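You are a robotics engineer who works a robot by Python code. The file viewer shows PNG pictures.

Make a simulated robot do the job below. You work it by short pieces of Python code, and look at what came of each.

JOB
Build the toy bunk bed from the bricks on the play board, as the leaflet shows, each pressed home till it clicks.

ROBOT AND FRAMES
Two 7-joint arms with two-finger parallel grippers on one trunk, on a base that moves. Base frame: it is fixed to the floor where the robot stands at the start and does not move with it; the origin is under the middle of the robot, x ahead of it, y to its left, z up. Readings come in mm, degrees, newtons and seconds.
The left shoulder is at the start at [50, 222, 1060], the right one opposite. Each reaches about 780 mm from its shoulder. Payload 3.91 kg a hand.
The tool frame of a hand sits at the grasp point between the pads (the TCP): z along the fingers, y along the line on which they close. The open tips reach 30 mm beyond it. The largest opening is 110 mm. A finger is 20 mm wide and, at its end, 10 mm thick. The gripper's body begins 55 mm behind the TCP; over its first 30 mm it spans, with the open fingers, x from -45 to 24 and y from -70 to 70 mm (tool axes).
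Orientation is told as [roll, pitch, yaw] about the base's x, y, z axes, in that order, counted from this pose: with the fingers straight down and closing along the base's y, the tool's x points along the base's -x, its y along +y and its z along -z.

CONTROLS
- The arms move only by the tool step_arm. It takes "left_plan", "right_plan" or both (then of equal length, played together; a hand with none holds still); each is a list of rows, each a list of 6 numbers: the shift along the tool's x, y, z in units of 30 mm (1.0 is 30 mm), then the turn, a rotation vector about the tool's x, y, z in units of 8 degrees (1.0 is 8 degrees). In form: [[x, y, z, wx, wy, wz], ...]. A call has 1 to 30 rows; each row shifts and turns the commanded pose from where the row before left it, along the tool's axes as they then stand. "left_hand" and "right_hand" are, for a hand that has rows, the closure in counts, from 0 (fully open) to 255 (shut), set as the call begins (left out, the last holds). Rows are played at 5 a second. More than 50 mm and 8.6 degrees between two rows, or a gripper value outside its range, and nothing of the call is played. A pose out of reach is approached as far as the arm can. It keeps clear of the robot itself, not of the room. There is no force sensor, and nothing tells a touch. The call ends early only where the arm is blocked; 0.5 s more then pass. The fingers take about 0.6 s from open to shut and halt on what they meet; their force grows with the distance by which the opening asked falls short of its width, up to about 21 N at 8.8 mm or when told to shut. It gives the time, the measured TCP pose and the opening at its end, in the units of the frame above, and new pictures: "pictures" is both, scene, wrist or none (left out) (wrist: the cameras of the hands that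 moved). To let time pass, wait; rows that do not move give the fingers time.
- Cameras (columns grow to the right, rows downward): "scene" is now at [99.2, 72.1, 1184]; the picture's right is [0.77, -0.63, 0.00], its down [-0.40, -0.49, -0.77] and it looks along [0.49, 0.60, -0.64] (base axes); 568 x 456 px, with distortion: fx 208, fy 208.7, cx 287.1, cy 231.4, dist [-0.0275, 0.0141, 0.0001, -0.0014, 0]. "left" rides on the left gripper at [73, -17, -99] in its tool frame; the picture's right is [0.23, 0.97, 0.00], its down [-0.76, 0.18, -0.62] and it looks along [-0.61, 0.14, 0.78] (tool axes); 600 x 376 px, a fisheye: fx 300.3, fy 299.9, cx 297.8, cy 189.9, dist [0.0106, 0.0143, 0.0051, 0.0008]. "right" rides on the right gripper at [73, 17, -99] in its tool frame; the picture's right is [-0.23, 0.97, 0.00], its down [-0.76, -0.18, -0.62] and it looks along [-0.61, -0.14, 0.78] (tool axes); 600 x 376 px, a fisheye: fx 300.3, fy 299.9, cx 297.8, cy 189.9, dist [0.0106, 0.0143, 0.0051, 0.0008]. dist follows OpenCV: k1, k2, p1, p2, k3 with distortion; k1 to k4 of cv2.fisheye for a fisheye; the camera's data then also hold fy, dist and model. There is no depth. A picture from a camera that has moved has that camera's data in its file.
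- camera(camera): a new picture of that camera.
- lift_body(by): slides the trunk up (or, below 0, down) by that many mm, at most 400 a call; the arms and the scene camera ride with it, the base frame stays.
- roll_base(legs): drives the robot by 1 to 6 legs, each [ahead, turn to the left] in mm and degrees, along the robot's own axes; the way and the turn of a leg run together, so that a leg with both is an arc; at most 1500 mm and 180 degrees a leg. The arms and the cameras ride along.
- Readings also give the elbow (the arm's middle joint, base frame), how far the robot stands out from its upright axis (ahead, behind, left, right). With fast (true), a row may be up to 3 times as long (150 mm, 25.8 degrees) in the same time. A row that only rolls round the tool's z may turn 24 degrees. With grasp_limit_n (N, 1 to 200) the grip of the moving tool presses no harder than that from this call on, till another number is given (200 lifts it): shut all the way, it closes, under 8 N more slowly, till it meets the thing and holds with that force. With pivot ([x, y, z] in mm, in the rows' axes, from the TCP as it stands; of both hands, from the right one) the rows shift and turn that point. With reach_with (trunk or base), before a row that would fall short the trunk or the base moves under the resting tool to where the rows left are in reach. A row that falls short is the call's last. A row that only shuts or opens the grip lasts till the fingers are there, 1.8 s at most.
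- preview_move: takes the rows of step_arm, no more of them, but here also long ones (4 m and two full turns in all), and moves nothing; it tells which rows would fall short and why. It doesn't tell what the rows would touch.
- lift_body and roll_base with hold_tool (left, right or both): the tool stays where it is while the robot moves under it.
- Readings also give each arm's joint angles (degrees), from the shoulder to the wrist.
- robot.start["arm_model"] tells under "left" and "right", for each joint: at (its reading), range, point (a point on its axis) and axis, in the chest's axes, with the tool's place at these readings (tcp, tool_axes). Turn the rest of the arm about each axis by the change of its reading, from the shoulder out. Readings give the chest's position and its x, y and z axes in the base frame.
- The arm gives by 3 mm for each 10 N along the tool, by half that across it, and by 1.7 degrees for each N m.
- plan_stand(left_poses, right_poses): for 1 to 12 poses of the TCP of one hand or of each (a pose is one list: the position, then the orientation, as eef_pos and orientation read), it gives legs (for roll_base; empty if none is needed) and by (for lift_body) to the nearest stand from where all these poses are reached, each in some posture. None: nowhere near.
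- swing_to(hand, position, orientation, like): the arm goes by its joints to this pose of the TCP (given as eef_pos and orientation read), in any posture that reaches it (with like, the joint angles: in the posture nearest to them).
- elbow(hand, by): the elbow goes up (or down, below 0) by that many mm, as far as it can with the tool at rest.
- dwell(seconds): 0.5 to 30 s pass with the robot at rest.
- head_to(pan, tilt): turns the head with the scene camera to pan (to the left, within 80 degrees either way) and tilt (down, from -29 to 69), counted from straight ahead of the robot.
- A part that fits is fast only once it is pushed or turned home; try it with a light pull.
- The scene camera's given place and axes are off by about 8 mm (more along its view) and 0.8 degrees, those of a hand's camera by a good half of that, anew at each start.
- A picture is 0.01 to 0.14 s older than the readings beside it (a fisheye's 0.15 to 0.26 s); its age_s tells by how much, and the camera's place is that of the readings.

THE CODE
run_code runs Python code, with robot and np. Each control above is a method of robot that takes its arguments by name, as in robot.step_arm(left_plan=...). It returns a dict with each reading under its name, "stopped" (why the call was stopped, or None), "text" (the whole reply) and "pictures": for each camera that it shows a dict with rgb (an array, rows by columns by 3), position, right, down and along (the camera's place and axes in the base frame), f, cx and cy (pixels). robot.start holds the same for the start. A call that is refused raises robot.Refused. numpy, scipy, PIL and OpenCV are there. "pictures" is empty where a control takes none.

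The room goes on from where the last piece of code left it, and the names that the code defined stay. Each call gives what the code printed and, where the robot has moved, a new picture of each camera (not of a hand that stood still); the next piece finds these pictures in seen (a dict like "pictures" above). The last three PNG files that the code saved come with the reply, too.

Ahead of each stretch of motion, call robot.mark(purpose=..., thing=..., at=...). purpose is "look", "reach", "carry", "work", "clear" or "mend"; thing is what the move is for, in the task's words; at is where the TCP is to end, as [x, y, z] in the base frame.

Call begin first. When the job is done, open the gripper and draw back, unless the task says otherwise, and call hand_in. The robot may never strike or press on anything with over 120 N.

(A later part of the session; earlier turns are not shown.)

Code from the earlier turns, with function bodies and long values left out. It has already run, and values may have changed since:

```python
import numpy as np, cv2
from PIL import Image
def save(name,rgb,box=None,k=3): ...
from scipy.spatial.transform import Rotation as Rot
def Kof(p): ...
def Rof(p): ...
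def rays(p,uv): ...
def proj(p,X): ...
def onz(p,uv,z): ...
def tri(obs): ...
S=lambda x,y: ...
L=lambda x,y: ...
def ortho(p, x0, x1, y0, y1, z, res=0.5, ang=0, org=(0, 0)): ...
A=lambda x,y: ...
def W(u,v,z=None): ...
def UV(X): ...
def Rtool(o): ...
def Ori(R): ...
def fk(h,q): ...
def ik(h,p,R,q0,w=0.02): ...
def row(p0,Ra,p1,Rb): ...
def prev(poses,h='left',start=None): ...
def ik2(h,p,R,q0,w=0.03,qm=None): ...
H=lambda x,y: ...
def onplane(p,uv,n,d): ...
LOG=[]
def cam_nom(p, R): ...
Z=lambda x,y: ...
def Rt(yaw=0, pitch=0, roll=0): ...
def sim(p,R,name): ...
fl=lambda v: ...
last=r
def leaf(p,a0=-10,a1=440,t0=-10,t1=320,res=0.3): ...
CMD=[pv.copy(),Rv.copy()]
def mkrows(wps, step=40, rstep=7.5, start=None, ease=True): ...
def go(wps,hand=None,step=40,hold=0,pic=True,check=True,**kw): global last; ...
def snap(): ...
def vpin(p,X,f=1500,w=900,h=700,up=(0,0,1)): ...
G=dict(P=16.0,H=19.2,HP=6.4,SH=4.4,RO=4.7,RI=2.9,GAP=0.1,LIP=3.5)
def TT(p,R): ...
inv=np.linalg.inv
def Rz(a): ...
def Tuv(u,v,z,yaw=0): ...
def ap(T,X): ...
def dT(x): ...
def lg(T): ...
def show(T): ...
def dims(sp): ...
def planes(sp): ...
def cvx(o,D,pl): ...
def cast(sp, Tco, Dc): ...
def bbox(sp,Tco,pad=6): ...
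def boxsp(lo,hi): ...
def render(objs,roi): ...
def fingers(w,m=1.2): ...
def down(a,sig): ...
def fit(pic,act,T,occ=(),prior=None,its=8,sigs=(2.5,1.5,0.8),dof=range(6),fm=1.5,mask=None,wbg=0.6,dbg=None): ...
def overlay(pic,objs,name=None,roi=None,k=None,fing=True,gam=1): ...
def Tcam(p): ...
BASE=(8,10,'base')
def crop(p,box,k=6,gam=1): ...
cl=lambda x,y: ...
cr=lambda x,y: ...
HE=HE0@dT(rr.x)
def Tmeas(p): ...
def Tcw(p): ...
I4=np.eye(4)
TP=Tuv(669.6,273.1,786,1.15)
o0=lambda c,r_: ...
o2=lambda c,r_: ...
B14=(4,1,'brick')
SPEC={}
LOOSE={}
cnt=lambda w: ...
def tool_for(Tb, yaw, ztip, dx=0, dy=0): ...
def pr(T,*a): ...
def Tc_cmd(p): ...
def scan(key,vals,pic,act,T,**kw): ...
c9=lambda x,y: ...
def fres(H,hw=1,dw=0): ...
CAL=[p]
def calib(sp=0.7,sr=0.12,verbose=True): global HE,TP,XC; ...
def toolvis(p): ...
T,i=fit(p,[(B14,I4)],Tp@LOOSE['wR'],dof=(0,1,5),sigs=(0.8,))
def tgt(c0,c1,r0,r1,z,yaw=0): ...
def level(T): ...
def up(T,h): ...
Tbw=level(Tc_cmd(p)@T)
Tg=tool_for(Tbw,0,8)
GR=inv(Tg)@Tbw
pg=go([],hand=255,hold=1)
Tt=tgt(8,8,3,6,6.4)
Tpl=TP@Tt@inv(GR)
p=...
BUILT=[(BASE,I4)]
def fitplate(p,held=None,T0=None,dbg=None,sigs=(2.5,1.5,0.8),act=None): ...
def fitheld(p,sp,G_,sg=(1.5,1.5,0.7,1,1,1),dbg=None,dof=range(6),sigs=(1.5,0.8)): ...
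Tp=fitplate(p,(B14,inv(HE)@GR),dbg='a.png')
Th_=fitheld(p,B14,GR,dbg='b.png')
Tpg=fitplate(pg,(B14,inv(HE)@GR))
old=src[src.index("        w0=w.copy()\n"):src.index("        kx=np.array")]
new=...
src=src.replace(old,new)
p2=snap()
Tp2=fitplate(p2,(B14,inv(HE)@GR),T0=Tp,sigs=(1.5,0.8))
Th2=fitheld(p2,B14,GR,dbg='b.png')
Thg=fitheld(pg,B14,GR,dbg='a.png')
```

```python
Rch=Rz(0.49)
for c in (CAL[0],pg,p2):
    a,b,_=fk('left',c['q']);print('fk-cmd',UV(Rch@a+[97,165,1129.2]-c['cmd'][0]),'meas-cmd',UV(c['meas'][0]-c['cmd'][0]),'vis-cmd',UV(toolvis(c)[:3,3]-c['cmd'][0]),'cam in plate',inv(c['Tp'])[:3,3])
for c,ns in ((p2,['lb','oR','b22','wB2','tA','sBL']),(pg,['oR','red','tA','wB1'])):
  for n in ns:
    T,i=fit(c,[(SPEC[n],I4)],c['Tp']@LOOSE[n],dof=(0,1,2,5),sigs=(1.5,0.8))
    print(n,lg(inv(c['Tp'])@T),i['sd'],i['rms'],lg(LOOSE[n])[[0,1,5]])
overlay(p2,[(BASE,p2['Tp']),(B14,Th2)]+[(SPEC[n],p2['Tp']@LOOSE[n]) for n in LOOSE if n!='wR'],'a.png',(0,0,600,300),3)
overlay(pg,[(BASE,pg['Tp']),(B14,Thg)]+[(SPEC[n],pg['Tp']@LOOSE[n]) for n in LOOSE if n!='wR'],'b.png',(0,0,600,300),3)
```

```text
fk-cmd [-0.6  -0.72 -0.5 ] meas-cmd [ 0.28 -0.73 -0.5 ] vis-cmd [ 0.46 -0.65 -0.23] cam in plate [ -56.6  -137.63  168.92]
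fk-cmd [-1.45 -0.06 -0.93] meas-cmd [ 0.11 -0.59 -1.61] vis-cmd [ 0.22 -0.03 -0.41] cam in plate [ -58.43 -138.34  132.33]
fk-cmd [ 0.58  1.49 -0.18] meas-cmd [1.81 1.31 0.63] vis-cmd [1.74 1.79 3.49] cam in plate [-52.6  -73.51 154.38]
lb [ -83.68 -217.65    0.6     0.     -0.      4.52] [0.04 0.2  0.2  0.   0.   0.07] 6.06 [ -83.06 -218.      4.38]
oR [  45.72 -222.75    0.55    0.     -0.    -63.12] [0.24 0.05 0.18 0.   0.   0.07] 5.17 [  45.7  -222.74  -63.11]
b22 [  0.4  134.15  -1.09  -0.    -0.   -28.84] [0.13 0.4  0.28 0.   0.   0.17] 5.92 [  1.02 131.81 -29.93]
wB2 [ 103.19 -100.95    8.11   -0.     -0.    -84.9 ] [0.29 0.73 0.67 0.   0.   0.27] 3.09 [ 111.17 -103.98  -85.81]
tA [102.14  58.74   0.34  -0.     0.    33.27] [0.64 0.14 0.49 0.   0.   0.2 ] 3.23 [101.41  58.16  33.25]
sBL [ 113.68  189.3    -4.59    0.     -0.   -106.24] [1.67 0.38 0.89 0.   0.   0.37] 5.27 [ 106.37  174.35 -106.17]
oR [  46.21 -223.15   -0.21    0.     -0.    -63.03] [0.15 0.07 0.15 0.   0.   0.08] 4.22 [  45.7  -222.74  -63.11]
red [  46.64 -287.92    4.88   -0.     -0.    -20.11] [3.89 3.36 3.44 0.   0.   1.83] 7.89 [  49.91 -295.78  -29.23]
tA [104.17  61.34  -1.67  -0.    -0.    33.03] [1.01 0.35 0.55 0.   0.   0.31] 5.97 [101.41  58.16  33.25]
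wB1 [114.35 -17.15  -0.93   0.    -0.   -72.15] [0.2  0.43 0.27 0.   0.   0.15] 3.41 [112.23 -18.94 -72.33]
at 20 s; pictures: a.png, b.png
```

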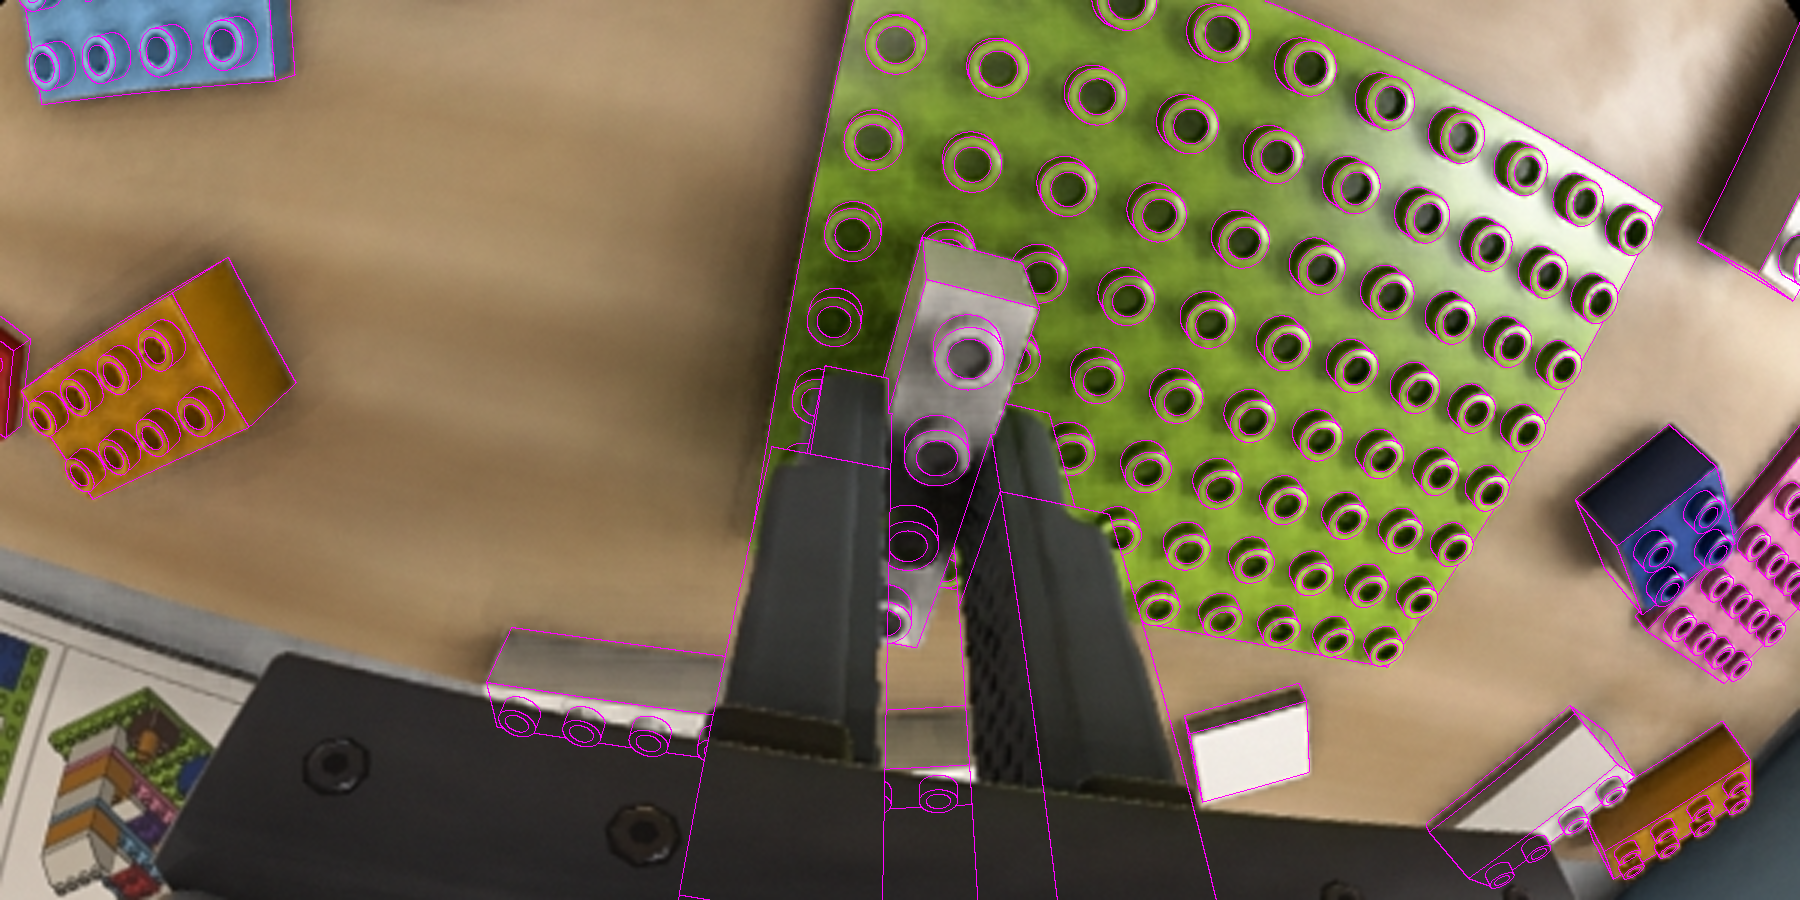

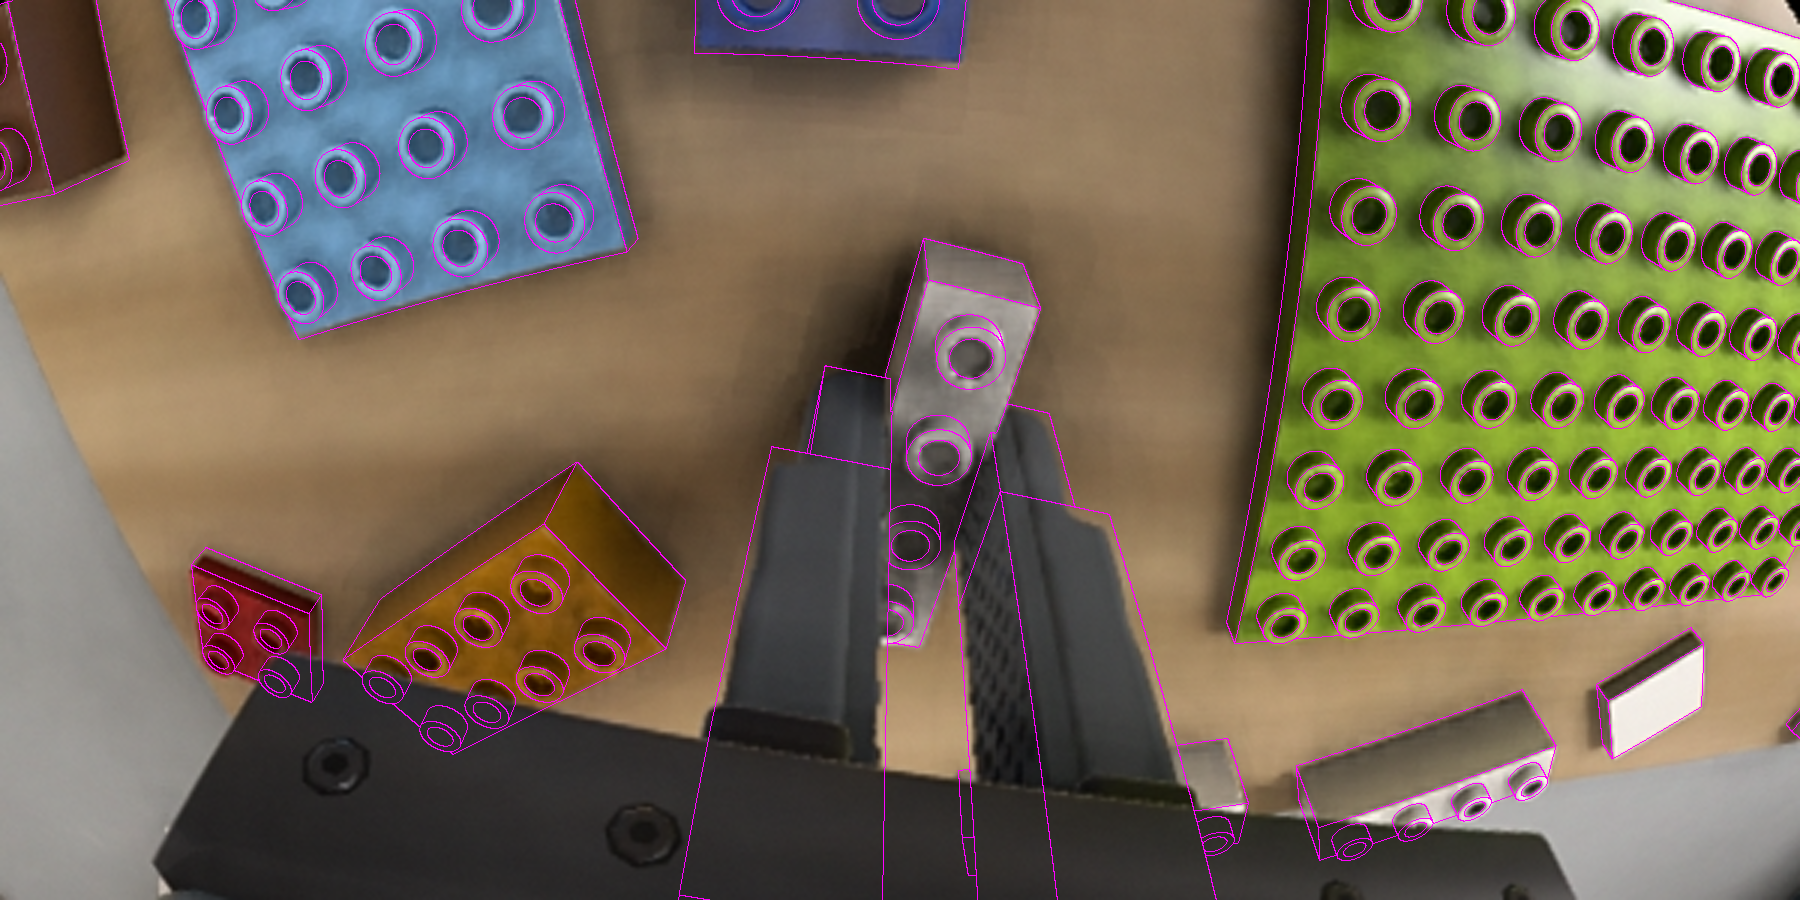

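```python
def fingers(w,m=1.2):
    out=[];w=w+1.3
    for sg in(1,-1):
        for (z0,z1,th) in((-60,3,16),(3,30,10.5)):
            ys=sorted([sg*(w/2-m),sg*(w/2+th+m)])
            out.append((boxsp((-9.7-m,ys[0],z0),(9.7+m,ys[1],z1+m)),inv(HE)))
    return out
def fitheld(p,sp,G_,sg=(1.5,1.5,0.7,1,1,1),dbg=None,dof=range(6),sigs=(1.5,0.8),fm=0.25):
    T0=inv(HE)@G_
    T,i=fit(p,[(sp,I4)],T0,sigs=sigs,prior=(T0,sg),dbg=dbg,dof=dof,wbg=0.4,fm=fm)
    print(' held vs expected',lg(inv(T0)@T),'sd',i['sd'],'rms',i['rms'])
    return T
Th2=fitheld(p2,B14,GR,dbg='b.png');Th1=fitheld(p,B14,GR)
Thg=fitheld(pg,B14,GR,dbg='a.png')
print('expected from pre-grasp pose',lg(inv(inv(HE)@GR)@pg['Tp']@LOOSE['wR']))
print('brick rel target',lg(inv(Tp2@Tt)@Th2))
overlay(p2,[(B14,Th2)],'c.png',(270,70,370,225),6,gam=0.6)
```

```text
held vs expected [ 1.02 -0.34  0.11 -0.27 -0.37 -1.23] sd [0.16 0.11 0.21 0.29 0.2  0.11] rms 8.94
 held vs expected [ 1.01 -0.34  0.11 -0.27 -0.36 -1.22] sd [0.16 0.11 0.21 0.29 0.2  0.11] rms 8.44
 held vs expected [ 1.38  0.02 -0.28 -0.4  -0.93 -1.02] sd [0.2  0.13 0.23 0.32 0.24 0.11] rms 7.21
expected from pre-grasp pose [ 0.69 -0.59  0.18  0.   -0.37  0.29]
brick rel target [ 2.59  1.27 15.6  -0.51 -0.08 -1.43]
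at 20 s; pictures: b.png, a.png, c.png
```

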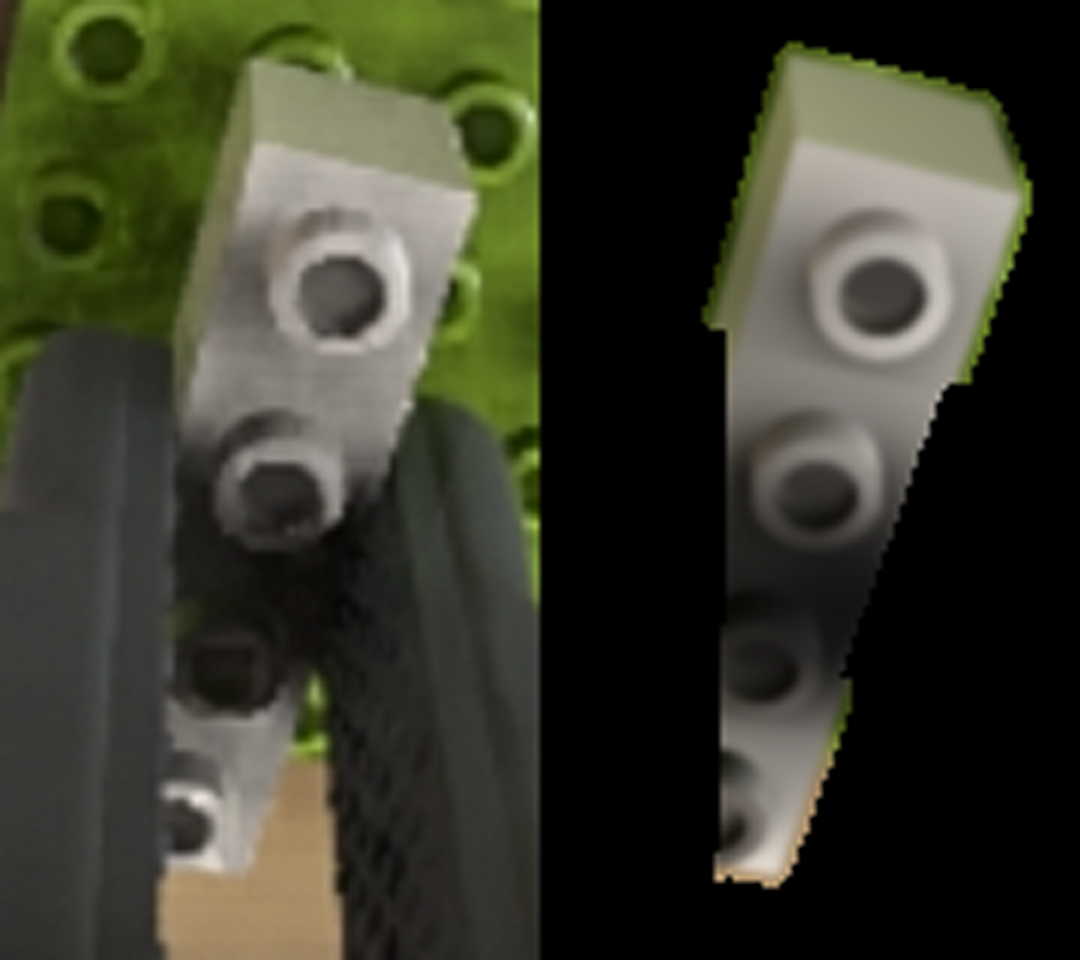

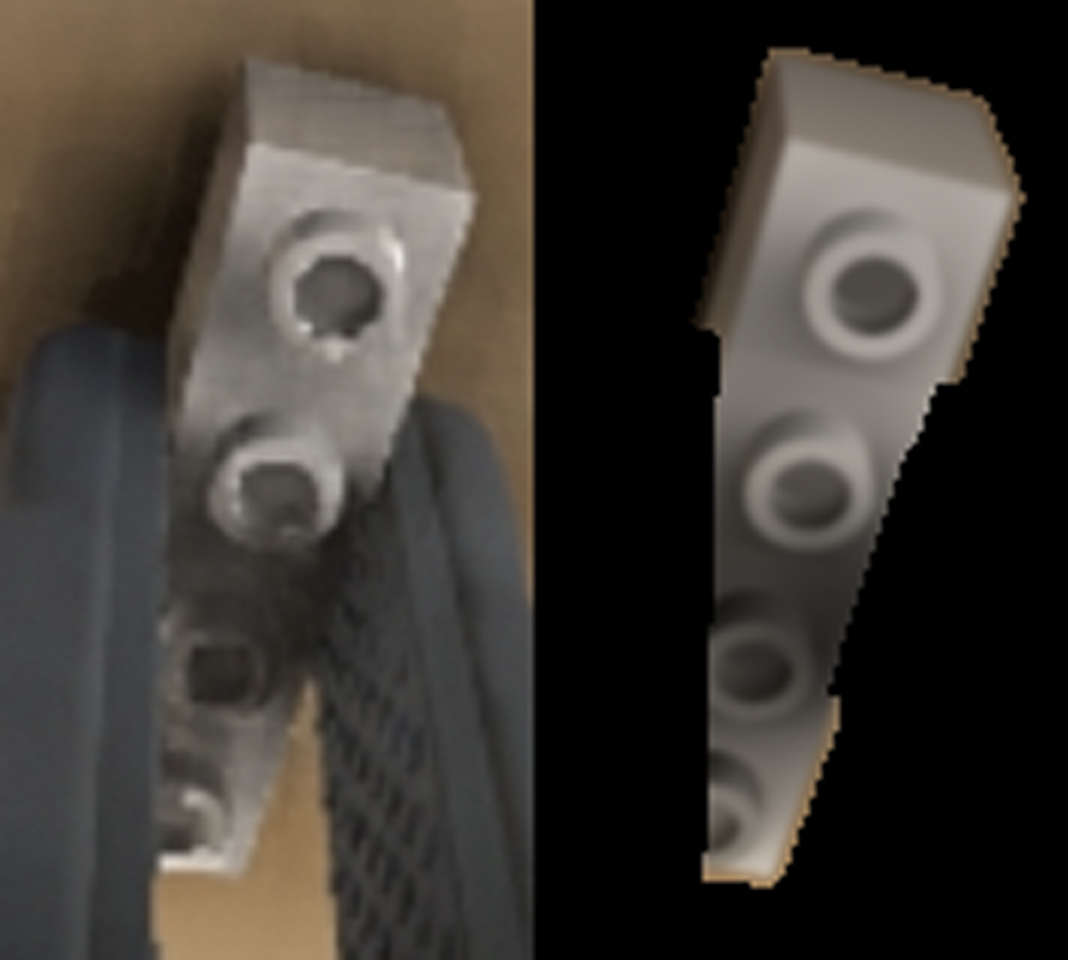

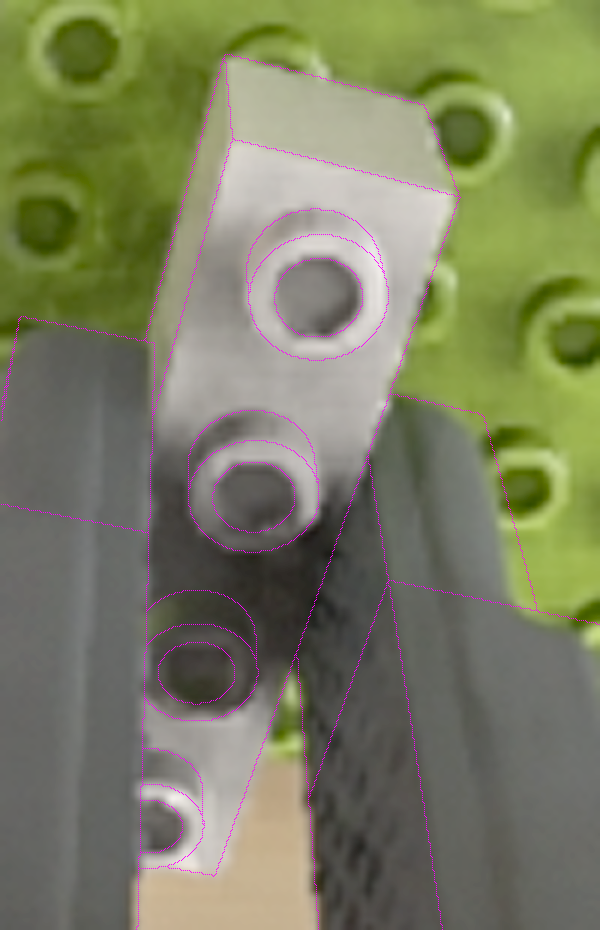

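```python
def aim(p,Th,Tt,h,ktilt=0.6):
    # commanded tool pose that puts the held part h above its seat
    Tg_=p['Tp']@Tt;e=lg(inv(Tg_)@Th)
    want=Tg_@dT(np.r_[0,0,h,e[3]*(1-ktilt),e[4]*(1-ktilt),0])
    return TT(*p['cmd'])@HE@want@inv(Th)@inv(HE)
def check(p,sp,G_,Tt,Tprev=None,sg=(1,1,1,0.7,0.7,0.7),dbg=None):
    T0=None if Tprev is None else inv(Tc_cmd(p))@Tc_cmd(Tprev)@Tprev['Tp']
    Tp=fitplate(p,(sp,inv(HE)@G_),T0=T0)
    Th=fitheld(p,sp,G_,sg=sg,dbg=dbg);e=lg(inv(Tp@Tt)@Th);print(' PART vs SEAT',e);p['Th']=Th;p['e']=e
    return Th
GR=HE@Th2
T1=aim(p2,Th2,Tt,6.0)
p3=go([pr(T1,5)],hold=1)
Th3=check(p3,B14,GR,Tt,p2)
```

```text
t 20.9 stop None cmd [683.16 213.41 833.66] err [-0.98 -1.18  0.44] rot [-0.1   0.06 -0.34] w 14.7 q [45.9, 59.0, -52.4, 100.9, 68.9, -92.2, 61.9] chest 1129.1
 plate fit sd [0.01 0.02 0.04 0.02 0.02 0.01] rms 10.53 | tool vis-cmd [1.94 0.21 3.14] [ 0.03  0.48 -0.63]
 held vs expected [ 0.14  0.12 -0.21  0.   -0.07  0.21] sd [0.17 0.1  0.22 0.27 0.21 0.11] rms 8.37
 PART vs SEAT [ 0.25 -1.26  5.42  0.06  0.08 -0.22]
at 21 s; pictures: scene, left
```

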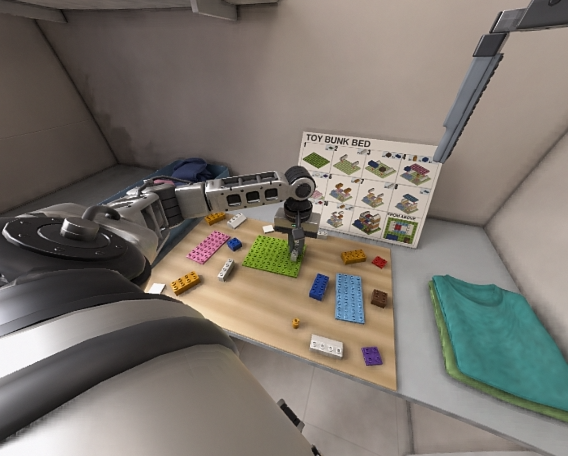

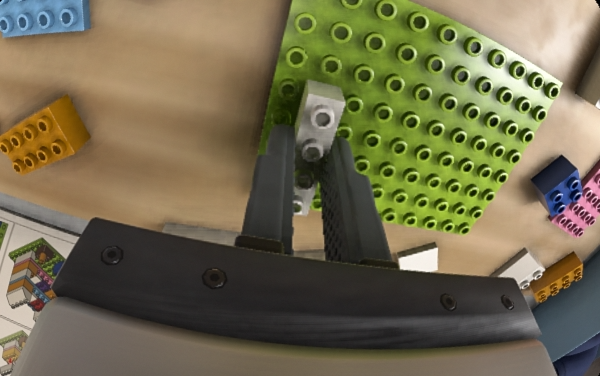

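```python
T1=aim(p3,Th3,Tt,4.8)
p4=go([pr(T1,5)],hold=1)
Th4=check(p4,B14,GR,Tt,p3)
```

```text
t 21.4 stop None cmd [682.85 214.69 833.03] err [ 0.87 -0.87  0.87] rot [-0.25 -0.2   0.04] w 14.7 q [45.5, 59.4, -52.2, 101.2, 69.0, -91.8, 62.3] chest 1129.1
 plate fit sd [0.01 0.02 0.04 0.02 0.02 0.01] rms 10.87 | tool vis-cmd [ 1.39 -1.61  2.19] [-0.17  0.24 -0.31]
 held vs expected [ 0.12  0.15 -0.1   0.05 -0.11  0.31] sd [0.18 0.11 0.22 0.3  0.21 0.1 ] rms 8.82
 PART vs SEAT [-0.45 -1.92  3.96 -0.12 -0.25  0.43]
at 21 s; pictures: scene
```

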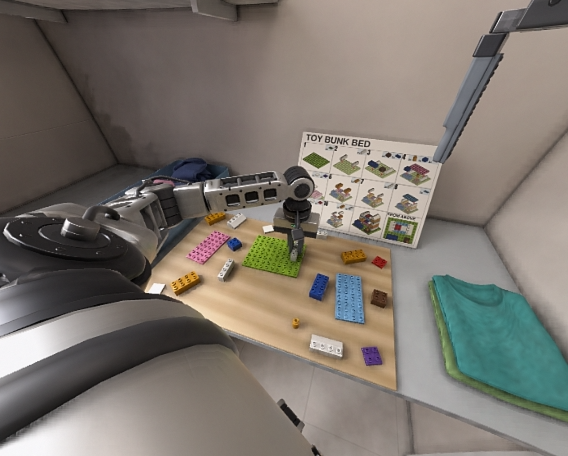

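```python
r_=robot.camera(camera='left');print(r_['text']);print(r_['pictures']['left']['age_s'])
p5=snap();Th5=check(p5,B14,GR,Tt,p4)
for c in (CAL[0],pg,p2,p3,p4):
    a,b,_=fk('left',c['q']);print('fk-cmd',UV(Rch@a+[97,165,1129.2]-c['cmd'][0]),UV(np.degrees(Rot.from_matrix(Rch@b@c['cmd'][1].T).as_rotvec())),'meas-cmd',UV(c['meas'][0]-c['cmd'][0]),'vis-cmd',UV(toolvis(c)[:3,3]-c['cmd'][0]))
for e in LOG: print(e['r']['chest position'],e['r']['right_eef_pos'],e['r']['robot x, y, heading'],e['r']['chest axes'][0])
```

```text
taken
0.233
 plate fit sd [0.01 0.02 0.04 0.02 0.02 0.01] rms 10.97 | tool vis-cmd [ 1.39 -1.61  2.19] [-0.17  0.24 -0.3 ]
 held vs expected [ 0.11  0.15 -0.09  0.06 -0.11  0.32] sd [0.18 0.11 0.22 0.3  0.21 0.1 ] rms 8.84
 PART vs SEAT [-0.45 -1.91  3.97 -0.11 -0.25  0.44]
fk-cmd [-0.6  -0.72 -0.5 ] [0.02 0.   0.17] meas-cmd [ 0.28 -0.73 -0.5 ] vis-cmd [ 0.46 -0.65 -0.23]
fk-cmd [-1.45 -0.06 -0.93] [ 0.02  0.09 -0.19] meas-cmd [ 0.11 -0.59 -1.61] vis-cmd [ 0.22 -0.03 -0.41]
fk-cmd [ 0.58  1.49 -0.18] [-0.18  0.11 -0.26] meas-cmd [1.81 1.31 0.63] vis-cmd [1.74 1.79 3.49]
fk-cmd [0.23 0.31 0.8 ] [-0.03  0.01 -0.13] meas-cmd [-0.98 -1.18  0.44] vis-cmd [1.94 0.21 3.14]
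fk-cmd [-0.22  0.5   0.83] [-0.2   0.    0.13] meas-cmd [ 0.87 -0.87  0.87] vis-cmd [ 1.39 -1.61  2.19]
[98.9, 164.7, 1133.4] [437.9, 191.1, 1203.1] [98.2, 164.7, 0.6] [1.0, 0.0085, 0.0001]
[99.2, 164.9, 1128.8] [438.0, 191.0, 1203.0] [98.2, 164.7, 0.6] [1.0, 0.0084, -0.0001]
[99.1, 165.0, 1128.8] [437.9, 191.2, 1203.1] [98.2, 164.7, 0.6] [1.0, 0.0085, 0.0]
[99.1, 165.0, 1128.8] [437.9, 191.2, 1203.1] [98.2, 164.7, 0.6] [1.0, 0.0085, 0.0]
[99.1, 165.0, 1129.0] [438.0, 191.1, 1203.0] [98.2, 164.7, 0.6] [1.0, 0.0084, 0.0]
[98.9, 165.0, 1129.1] [437.7, 191.2, 1203.2] [98.2, 164.7, 0.6] [1.0, 0.0085, 0.0002]
[98.8, 164.7, 1129.1] [437.6, 190.9, 1203.1] [98.2, 164.7, 0.6] [1.0, 0.0084, 0.0003]
at 21 s; pictures: none, as the robot has not moved
```

```python
last=robot.dwell(seconds=0.5);print(last['t'],UV(np.array(last['left_eef_pos'])-CMD[0]))
p5=snap();Th5=check(p5,B14,GR,Tt,p4)
for n in ['lb','oR','b22']:
    T,i=fit(p5,[(SPEC[n],I4)],p5['Tp']@LOOSE[n],dof=(0,1,2,5),sigs=(1.5,0.8))
    print(n,lg(inv(p5['Tp'])@T),i['sd'],i['rms'],lg(LOOSE[n])[[0,1,5]])
```

```text
21.9 [ 0.92 -0.78  0.87]
 plate fit sd [0.01 0.02 0.04 0.02 0.02 0.01] rms 10.51 | tool vis-cmd [ 1.18 -0.72  2.15] [-0.27  0.17 -0.  ]
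 held vs expected [ 0.07  0.14 -0.05  0.03 -0.06  0.34] sd [0.17 0.11 0.22 0.28 0.2  0.1 ] rms 8.42
 PART vs SEAT [-0.65 -1.09  3.96 -0.24 -0.26  0.77]
lb [ -83.51 -218.32    0.18   -0.      0.      4.57] [0.04 0.2  0.2  0.   0.   0.06] 5.51 [ -83.06 -218.      4.38]
oR [  45.8  -223.05    0.41   -0.     -0.    -63.08] [0.22 0.05 0.16 0.   0.   0.07] 4.66 [  45.7  -222.74  -63.11]
b22 [  0.54 134.01  -1.13  -0.     0.   -28.66] [0.13 0.42 0.27 0.   0.   0.19] 5.68 [  1.02 131.81 -29.93]
at 22 s; pictures: scene
```

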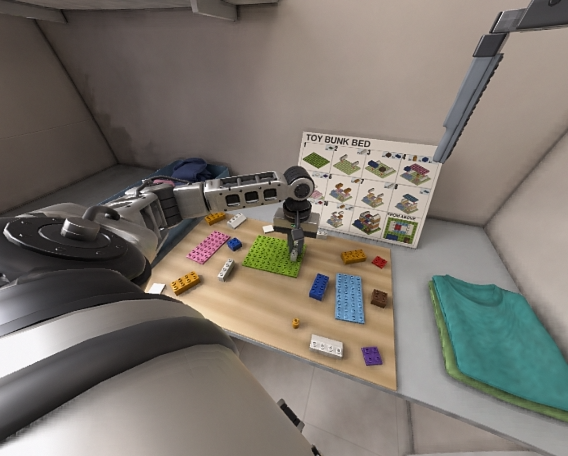

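```python
def shift(T,d,yaw=0,about=None):
    # d in plate axes; yaw about a vertical through 'about'
    T=T.copy();c=T[:3,3].copy() if about is None else about
    T[:3,:3]=Rz(yaw)@T[:3,:3];T[:3,3]=c+Rz(yaw)@(T[:3,3]-c)+TP[:3,:3]@np.asarray(d,float);return T
GR=HE@Th5
T1=shift(TT(*CMD),[0.45,0.5,3.0],-0.7)
p6=go([pr(T1,5)],hold=3)
Th6=check(p6,B14,GR,Tt)
```

```text
t 22.8 stop None cmd [683.3  215.19 836.03] err [-0.12 -0.22  0.87] rot [-0.26 -0.1  -0.16] w 14.7 q [45.7, 59.6, -52.1, 101.6, 69.2, -92.1, 61.6] chest 1129.0
 plate fit sd [0.01 0.02 0.04 0.02 0.02 0.01] rms 11.35 | tool vis-cmd [ 0.31 -0.14  1.07] [-0.15  0.19 -0.1 ]
 held vs expected [ 0.02  0.04 -0.05  0.   -0.02  0.03] sd [0.17 0.1  0.21 0.27 0.2  0.1 ] rms 9.04
 PART vs SEAT [-1.05  0.1   5.82 -0.12 -0.25 -0.  ]
at 23 s; pictures: scene
```

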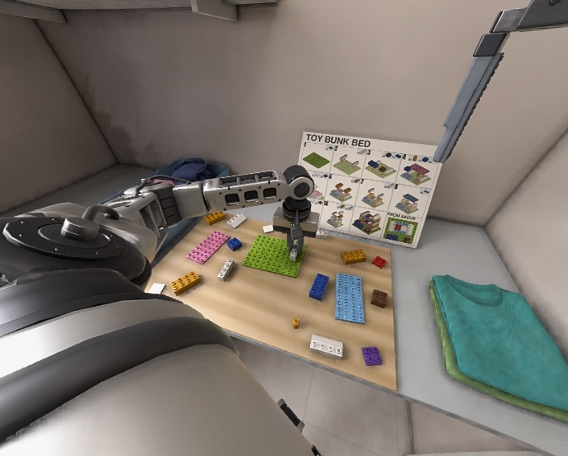

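```python
T1=aim(p6,Th6,Tt,5.2,0.5)
robot.mark(purpose='work',thing='press white 1x4 brick home',at=fl(up(T1,-5.2)[:3,3]))
p7=go([pr(T1,5),pr(up(T1,-8),2.5)],hold=3)
Th7=check(p7,B14,GR,Tt,dbg='a.png')
Image.fromarray(crop(p7,(230,40,410,220),6,.7)).save('b.png')
```

```text
t 24.5 stop None cmd [684.44 215.07 827.41] err [ 0.53 -0.08  7.09] rot [ 0.18 -0.11 -0.16] w 14.7 q [45.9, 58.8, -52.4, 100.5, 68.7, -92.4, 61.2] chest 1130.1
 plate fit sd [0.01 0.02 0.04 0.02 0.02 0.01] rms 10.52 | tool vis-cmd [ 0.8  -1.19  7.69] [ 0.22  0.16 -0.18]
 held vs expected [ 0.01  0.02  0.05  0.04 -0.05  0.  ] sd [0.19 0.11 0.23 0.29 0.22 0.1 ] rms 8.6
 PART vs SEAT [ 0.5  -0.83  3.93  0.35 -0.2  -0.1 ]
at 25 s; pictures: scene, a.png, b.png
```

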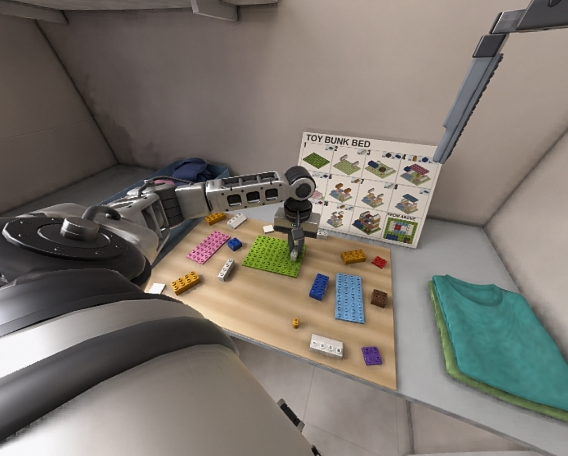

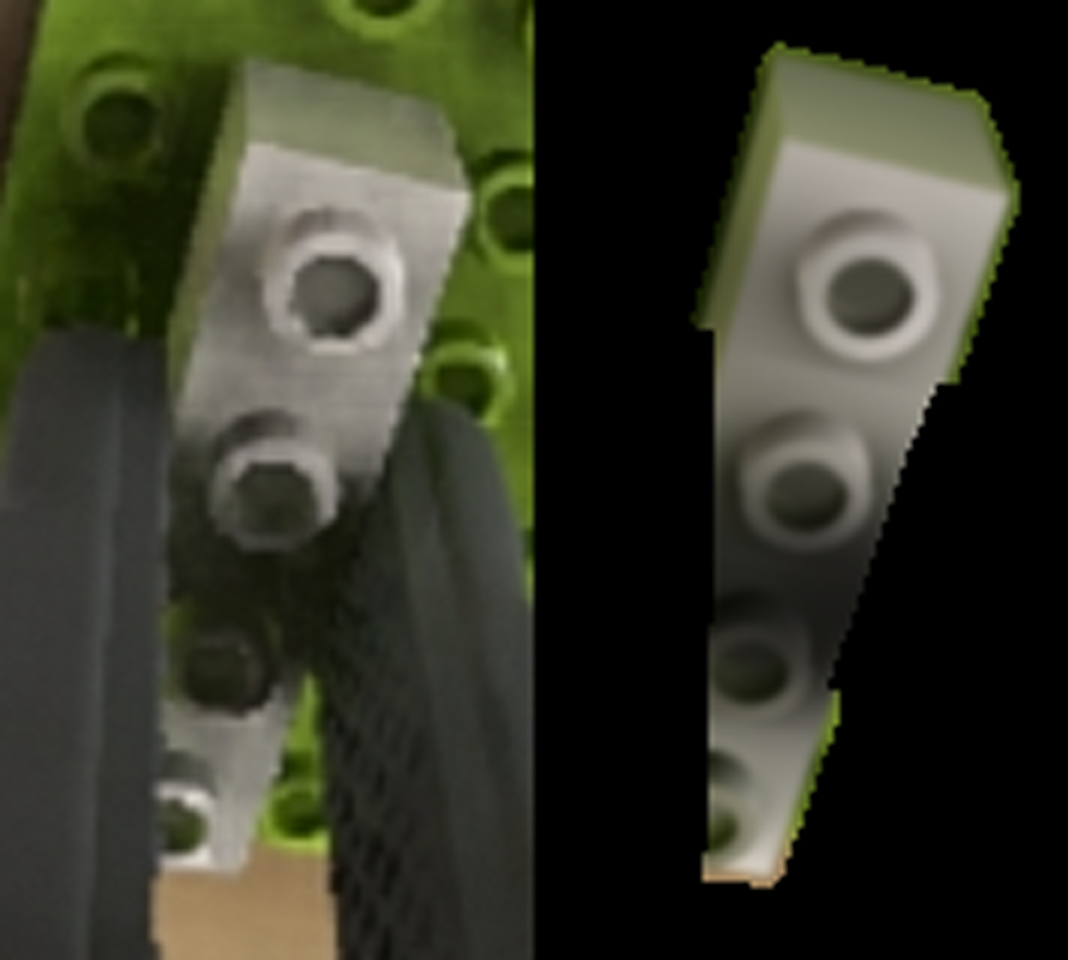

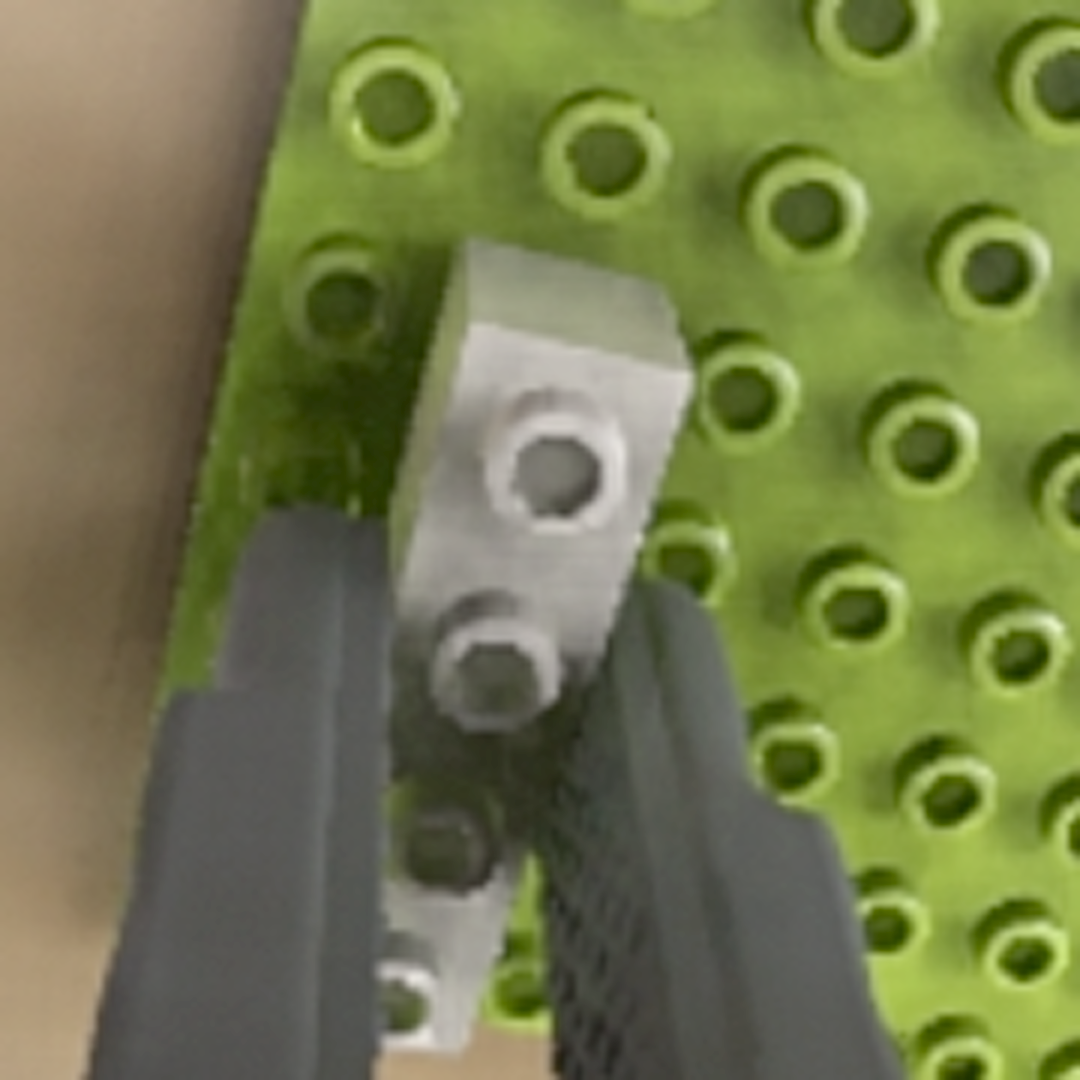

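```python
T1=shift(TT(*CMD),[-0.8,1.4,0])
p8=go([pr(T1,0.9)],hold=3)
Th8=check(p8,B14,GR,Tt,p7)
```

```text
t 25.6 stop None cmd [683.62 216.46 827.41] err [ 1.3  -1.34  7.09] rot [-0.12 -0.22 -0.16] w 14.7 q [45.7, 59.1, -52.2, 100.7, 68.8, -92.0, 61.1] chest 1130.1
 plate fit sd [0.01 0.02 0.04 0.02 0.02 0.01] rms 9.94 | tool vis-cmd [ 1.57 -2.38  7.7 ] [-0.09  0.05 -0.19]
 held vs expected [ 0.06 -0.05 -0.   -0.02 -0.11 -0.1 ] sd [0.19 0.11 0.23 0.29 0.22 0.1 ] rms 8.18
 PART vs SEAT [ 0.57 -0.9   3.89 -0.03 -0.37 -0.21]
at 26 s; pictures: scene
```

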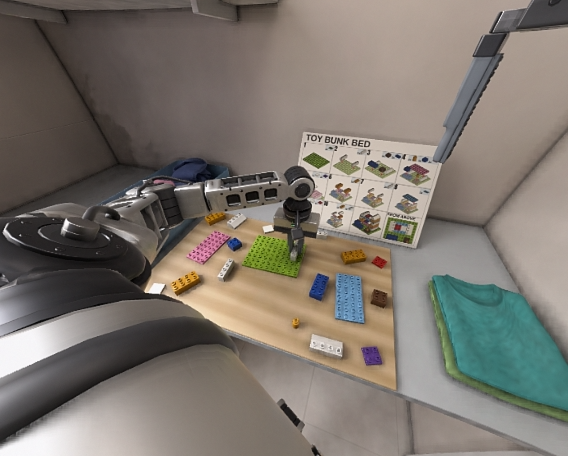

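```python
T1=shift(TT(*CMD),[0,0,4.5])
p9=go([pr(T1,1.5)],hold=3)
Th9=check(p9,B14,GR,Tt,p8)
```

```text
t 26.9 stop None cmd [683.62 216.46 831.91] err [ 0.19 -1.57  2.29] rot [-0.02 -0.02 -0.06] w 14.7 q [45.7, 59.2, -52.2, 100.9, 68.9, -92.2, 61.3] chest 1130.2
 plate fit sd [0.01 0.02 0.04 0.02 0.02 0.01] rms 10.56 | tool vis-cmd [ 1.65 -2.34  3.15] [-0.02  0.23 -0.09]
 held vs expected [ 0.06 -0.05 -0.01 -0.02 -0.09 -0.08] sd [0.19 0.11 0.23 0.29 0.22 0.11] rms 8.67
 PART vs SEAT [ 0.54 -0.8   3.83  0.04 -0.17 -0.11]
at 27 s; pictures: scene
```

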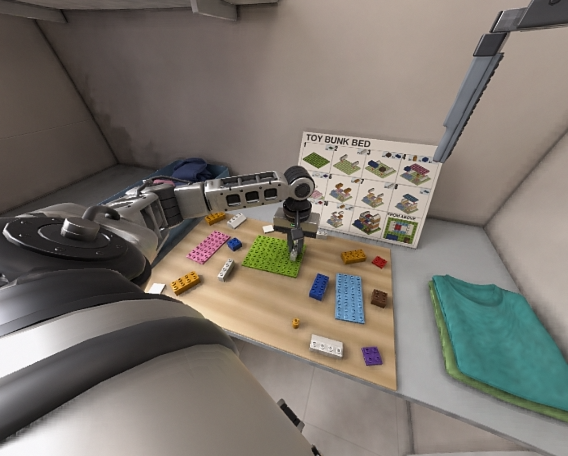

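```python
T1=shift(TT(*CMD),[0,0,1.8])
p10=go([pr(T1,0.9)],hold=3)
Th10=check(p10,B14,GR,Tt,p9)
```

```text
t 28.0 stop None cmd [683.62 216.46 833.71] err [-0.4  -0.95  0.59] rot [ 0.18 -0.11 -0.06] w 14.7 q [45.6, 59.2, -52.3, 101.0, 68.8, -92.2, 61.3] chest 1130.2
 plate fit sd [0.01 0.02 0.04 0.02 0.02 0.01] rms 11.33 | tool vis-cmd [ 1.61 -1.9   0.81] [ 0.16  0.17 -0.7 ]
 held vs expected [ 0.03 -0.05  0.04  0.01 -0.07 -0.1 ] sd [0.19 0.12 0.23 0.3  0.22 0.11] rms 9.27
 PART vs SEAT [ 0.51 -0.26  3.35  0.26 -0.21 -0.73]
at 28 s; pictures: scene
```

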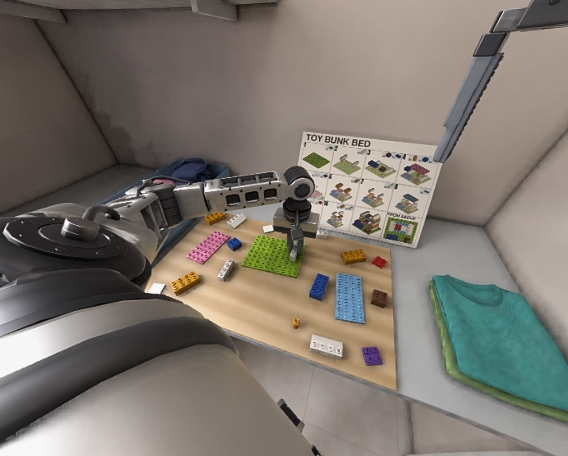

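```python
T1=shift(TT(*CMD),[0.2,-0.3,-7.0],0.3)
p11=go([pr(T1,2.0)],hold=3)
Th11=check(p11,B14,GR,Tt,p10)
```

```text
t 29.5 stop None cmd [683.82 216.16 826.71] err [ 1.15 -1.4   4.79] rot [ 0.18 -0.11 -0.36] w 14.7 q [45.4, 58.9, -52.4, 100.5, 68.4, -91.9, 61.1] chest 1130.2
 plate fit sd [0.01 0.02 0.04 0.02 0.02 0.01] rms 10.62 | tool vis-cmd [ 1.41 -1.63  5.19] [ 0.18  0.13 -1.02]
 held vs expected [-0.06 -0.    0.15  0.02  0.02  0.05] sd [0.2  0.12 0.24 0.32 0.23 0.1 ] rms 8.61
 PART vs SEAT [ 0.45 -0.24  0.83  0.28 -0.16 -0.6 ]
at 30 s; pictures: scene
```

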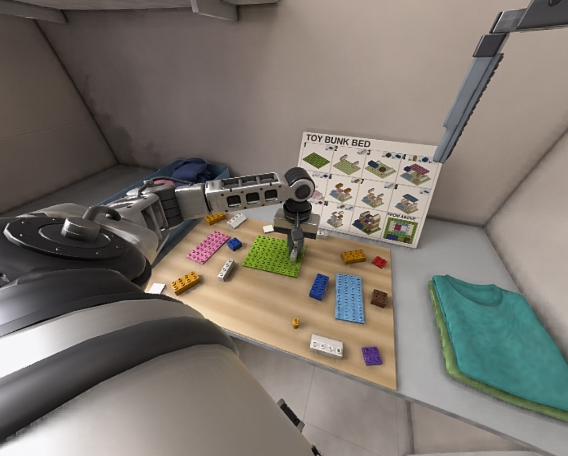

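```python
T1=shift(TT(*CMD),[0.3,-0.4,-4.5],0)
p12=go([pr(T1,2.0)],hold=3)
Th12=check(p12,B14,GR,Tt,p11)
```

```text
t 30.8 stop None cmd [684.13 215.77 822.21] err [-0.23 -0.92  8.09] rot [ 0.08 -0.22 -0.36] w 14.7 q [45.3, 58.8, -52.3, 100.4, 68.3, -91.7, 61.0] chest 1129.3
 plate fit sd [0.01 0.02 0.03 0.02 0.02 0.01] rms 10.38 | tool vis-cmd [ 1.05 -1.18  8.73] [ 0.09  0.04 -1.02]
 held vs expected [-0.07 -0.02  0.17 -0.04  0.02  0.06] sd [0.21 0.13 0.25 0.33 0.24 0.1 ] rms 8.52
 PART vs SEAT [ 0.44 -0.25 -0.11  0.13 -0.25 -0.59]
at 31 s; pictures: scene
```

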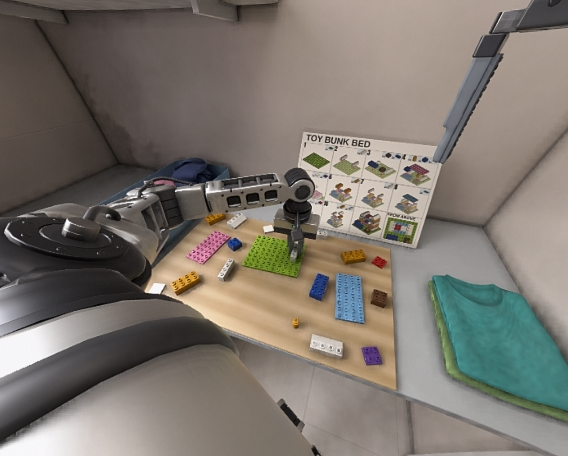

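```python
T1=shift(TT(*CMD),[0.5,-0.7,10.2],0)
robot.mark(purpose='work',thing='light pull on white 1x4 brick',at=fl(T1[:3,3]))
p13=go([pr(T1,4.0)],hold=3)
Th13=check(p13,B14,GR,Tt)
for n in ['lb','oR','b22']:
    T,i=fit(p13,[(SPEC[n],I4)],p13['Tp']@LOOSE[n],dof=(0,1,2,5),sigs=(1.5,0.8))
    print(n,lg(inv(p13['Tp'])@T),i['sd'],i['rms'],lg(LOOSE[n])[[0,1,5]])
```

```text
t 32.1 stop None cmd [684.64 215.07 832.41] err [-1.01 -0.55  1.19] rot [-0.02 -0.12  0.14] w 14.7 q [45.5, 59.0, -52.0, 100.9, 68.7, -92.2, 61.8] chest 1129.4
 plate fit sd [0.01 0.02 0.03 0.02 0.02 0.01] rms 10.67 | tool vis-cmd [ 0.54 -0.46 -1.46] [ 0.08  0.04 -1.03]
 held vs expected [-0.07 -0.06  0.11 -0.05  0.05  0.01] sd [0.21 0.13 0.25 0.33 0.24 0.1 ] rms 8.79
 PART vs SEAT [ 0.44 -0.27 -0.17  0.11 -0.22 -0.65]
lb [ -85.3  -217.07    2.05    0.      0.      3.53] [0.15 0.67 0.67 0.   0.   0.27] 13.58 [ -83.06 -218.      4.38]
oR [  42.86 -223.64   -3.17    0.     -0.    -64.29] [0.22 0.05 0.16 0.   0.   0.07] 4.64 [  45.7  -222.74  -63.11]
b22 [  4.34 134.34  -3.98   0.    -0.   -29.83] [0.13 0.41 0.26 0.   0.   0.19] 5.78 [  1.02 131.81 -29.93]
at 32 s; pictures: scene, left
```

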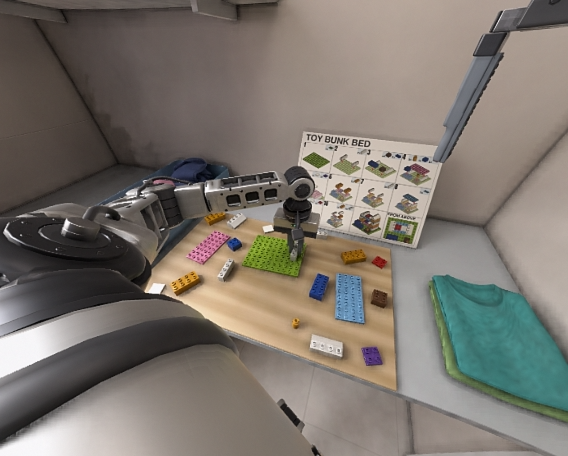

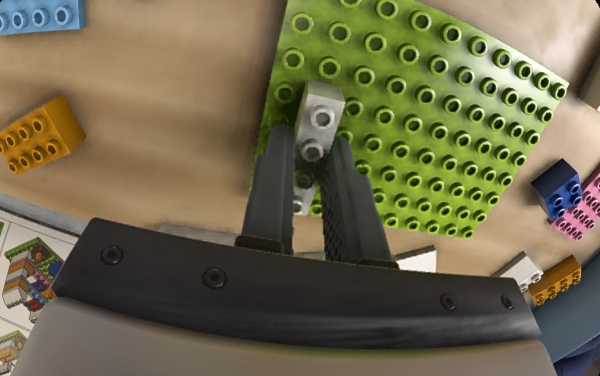

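```python
LW={n:TP@LOOSE[n] for n in LOOSE}
def bias(c,sp,G_,Tt):
    Tp,i1=fit(c,BUILT,c['Tp'],occ=[(sp,inv(HE)@G_)],sigs=(0.8,),its=4)
    T,i=fit(c,[(sp,I4)],Tp@Tt,sigs=(0.8,),prior=(Tp@Tt,(2,2,2,2,2,2)),wbg=0.4,fm=0.25)
    return lg(inv(Tp@Tt)@T),i1['mad'],i['mad']
G0=dict(G)
for ch in [{},{'GAP':0.25},{'GAP':0.4},{'SH':4.0},{'SH':4.0,'GAP':0.3},{'SH':3.6,'GAP':0.3},{'SH':4.0,'GAP':0.3,'RO':4.8},{'SH':4.0,'GAP':0.3,'RO':4.4},{'SH':4.0,'GAP':0.3,'RI':2.75},{'SH':4.0,'GAP':0.3,'RI':3.05}]:
    G.update(G0);G.update(ch);print(ch,*bias(p12,B14,GR,Tt))
G.update(G0)
```

```text
{} [ 0.39 -0.24 -0.06  0.16 -0.18 -0.54] 17.697 14.854
{'GAP': 0.25} [-0.28 -0.35  0.67  0.11  0.34 -0.34] 17.63 14.606
{'GAP': 0.4} [-1.03 -0.48  1.52  0.11  0.91 -0.16] 17.613 14.539
{'SH': 4.0} [ 0.08 -0.37  0.07  0.02  0.13 -0.53] 17.731 15.031
{'SH': 4.0, 'GAP': 0.3} [-0.81 -0.52  1.05 -0.02  0.84 -0.25] 17.624 14.583
{'SH': 3.6, 'GAP': 0.3} [-1.17 -0.66  1.25 -0.15  1.25 -0.23] 17.952 14.859
{'SH': 4.0, 'GAP': 0.3, 'RO': 4.8} [-0.53 -0.52  0.7  -0.1   0.55 -0.26] 18.006 14.556
{'SH': 4.0, 'GAP': 0.3, 'RO': 4.4} [-1.18 -0.57  1.48  0.06  1.24 -0.26] 17.822 14.898
{'SH': 4.0, 'GAP': 0.3, 'RI': 2.75} [-0.86 -0.57  1.1  -0.14  0.89 -0.23] 18.059 15.102
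{'SH': 4.0, 'GAP': 0.3, 'RI': 3.05} [-0.68 -0.45  0.88  0.08  0.77 -0.26] 17.7 14.37
at 32 s; pictures: none, as the robot has not moved
```

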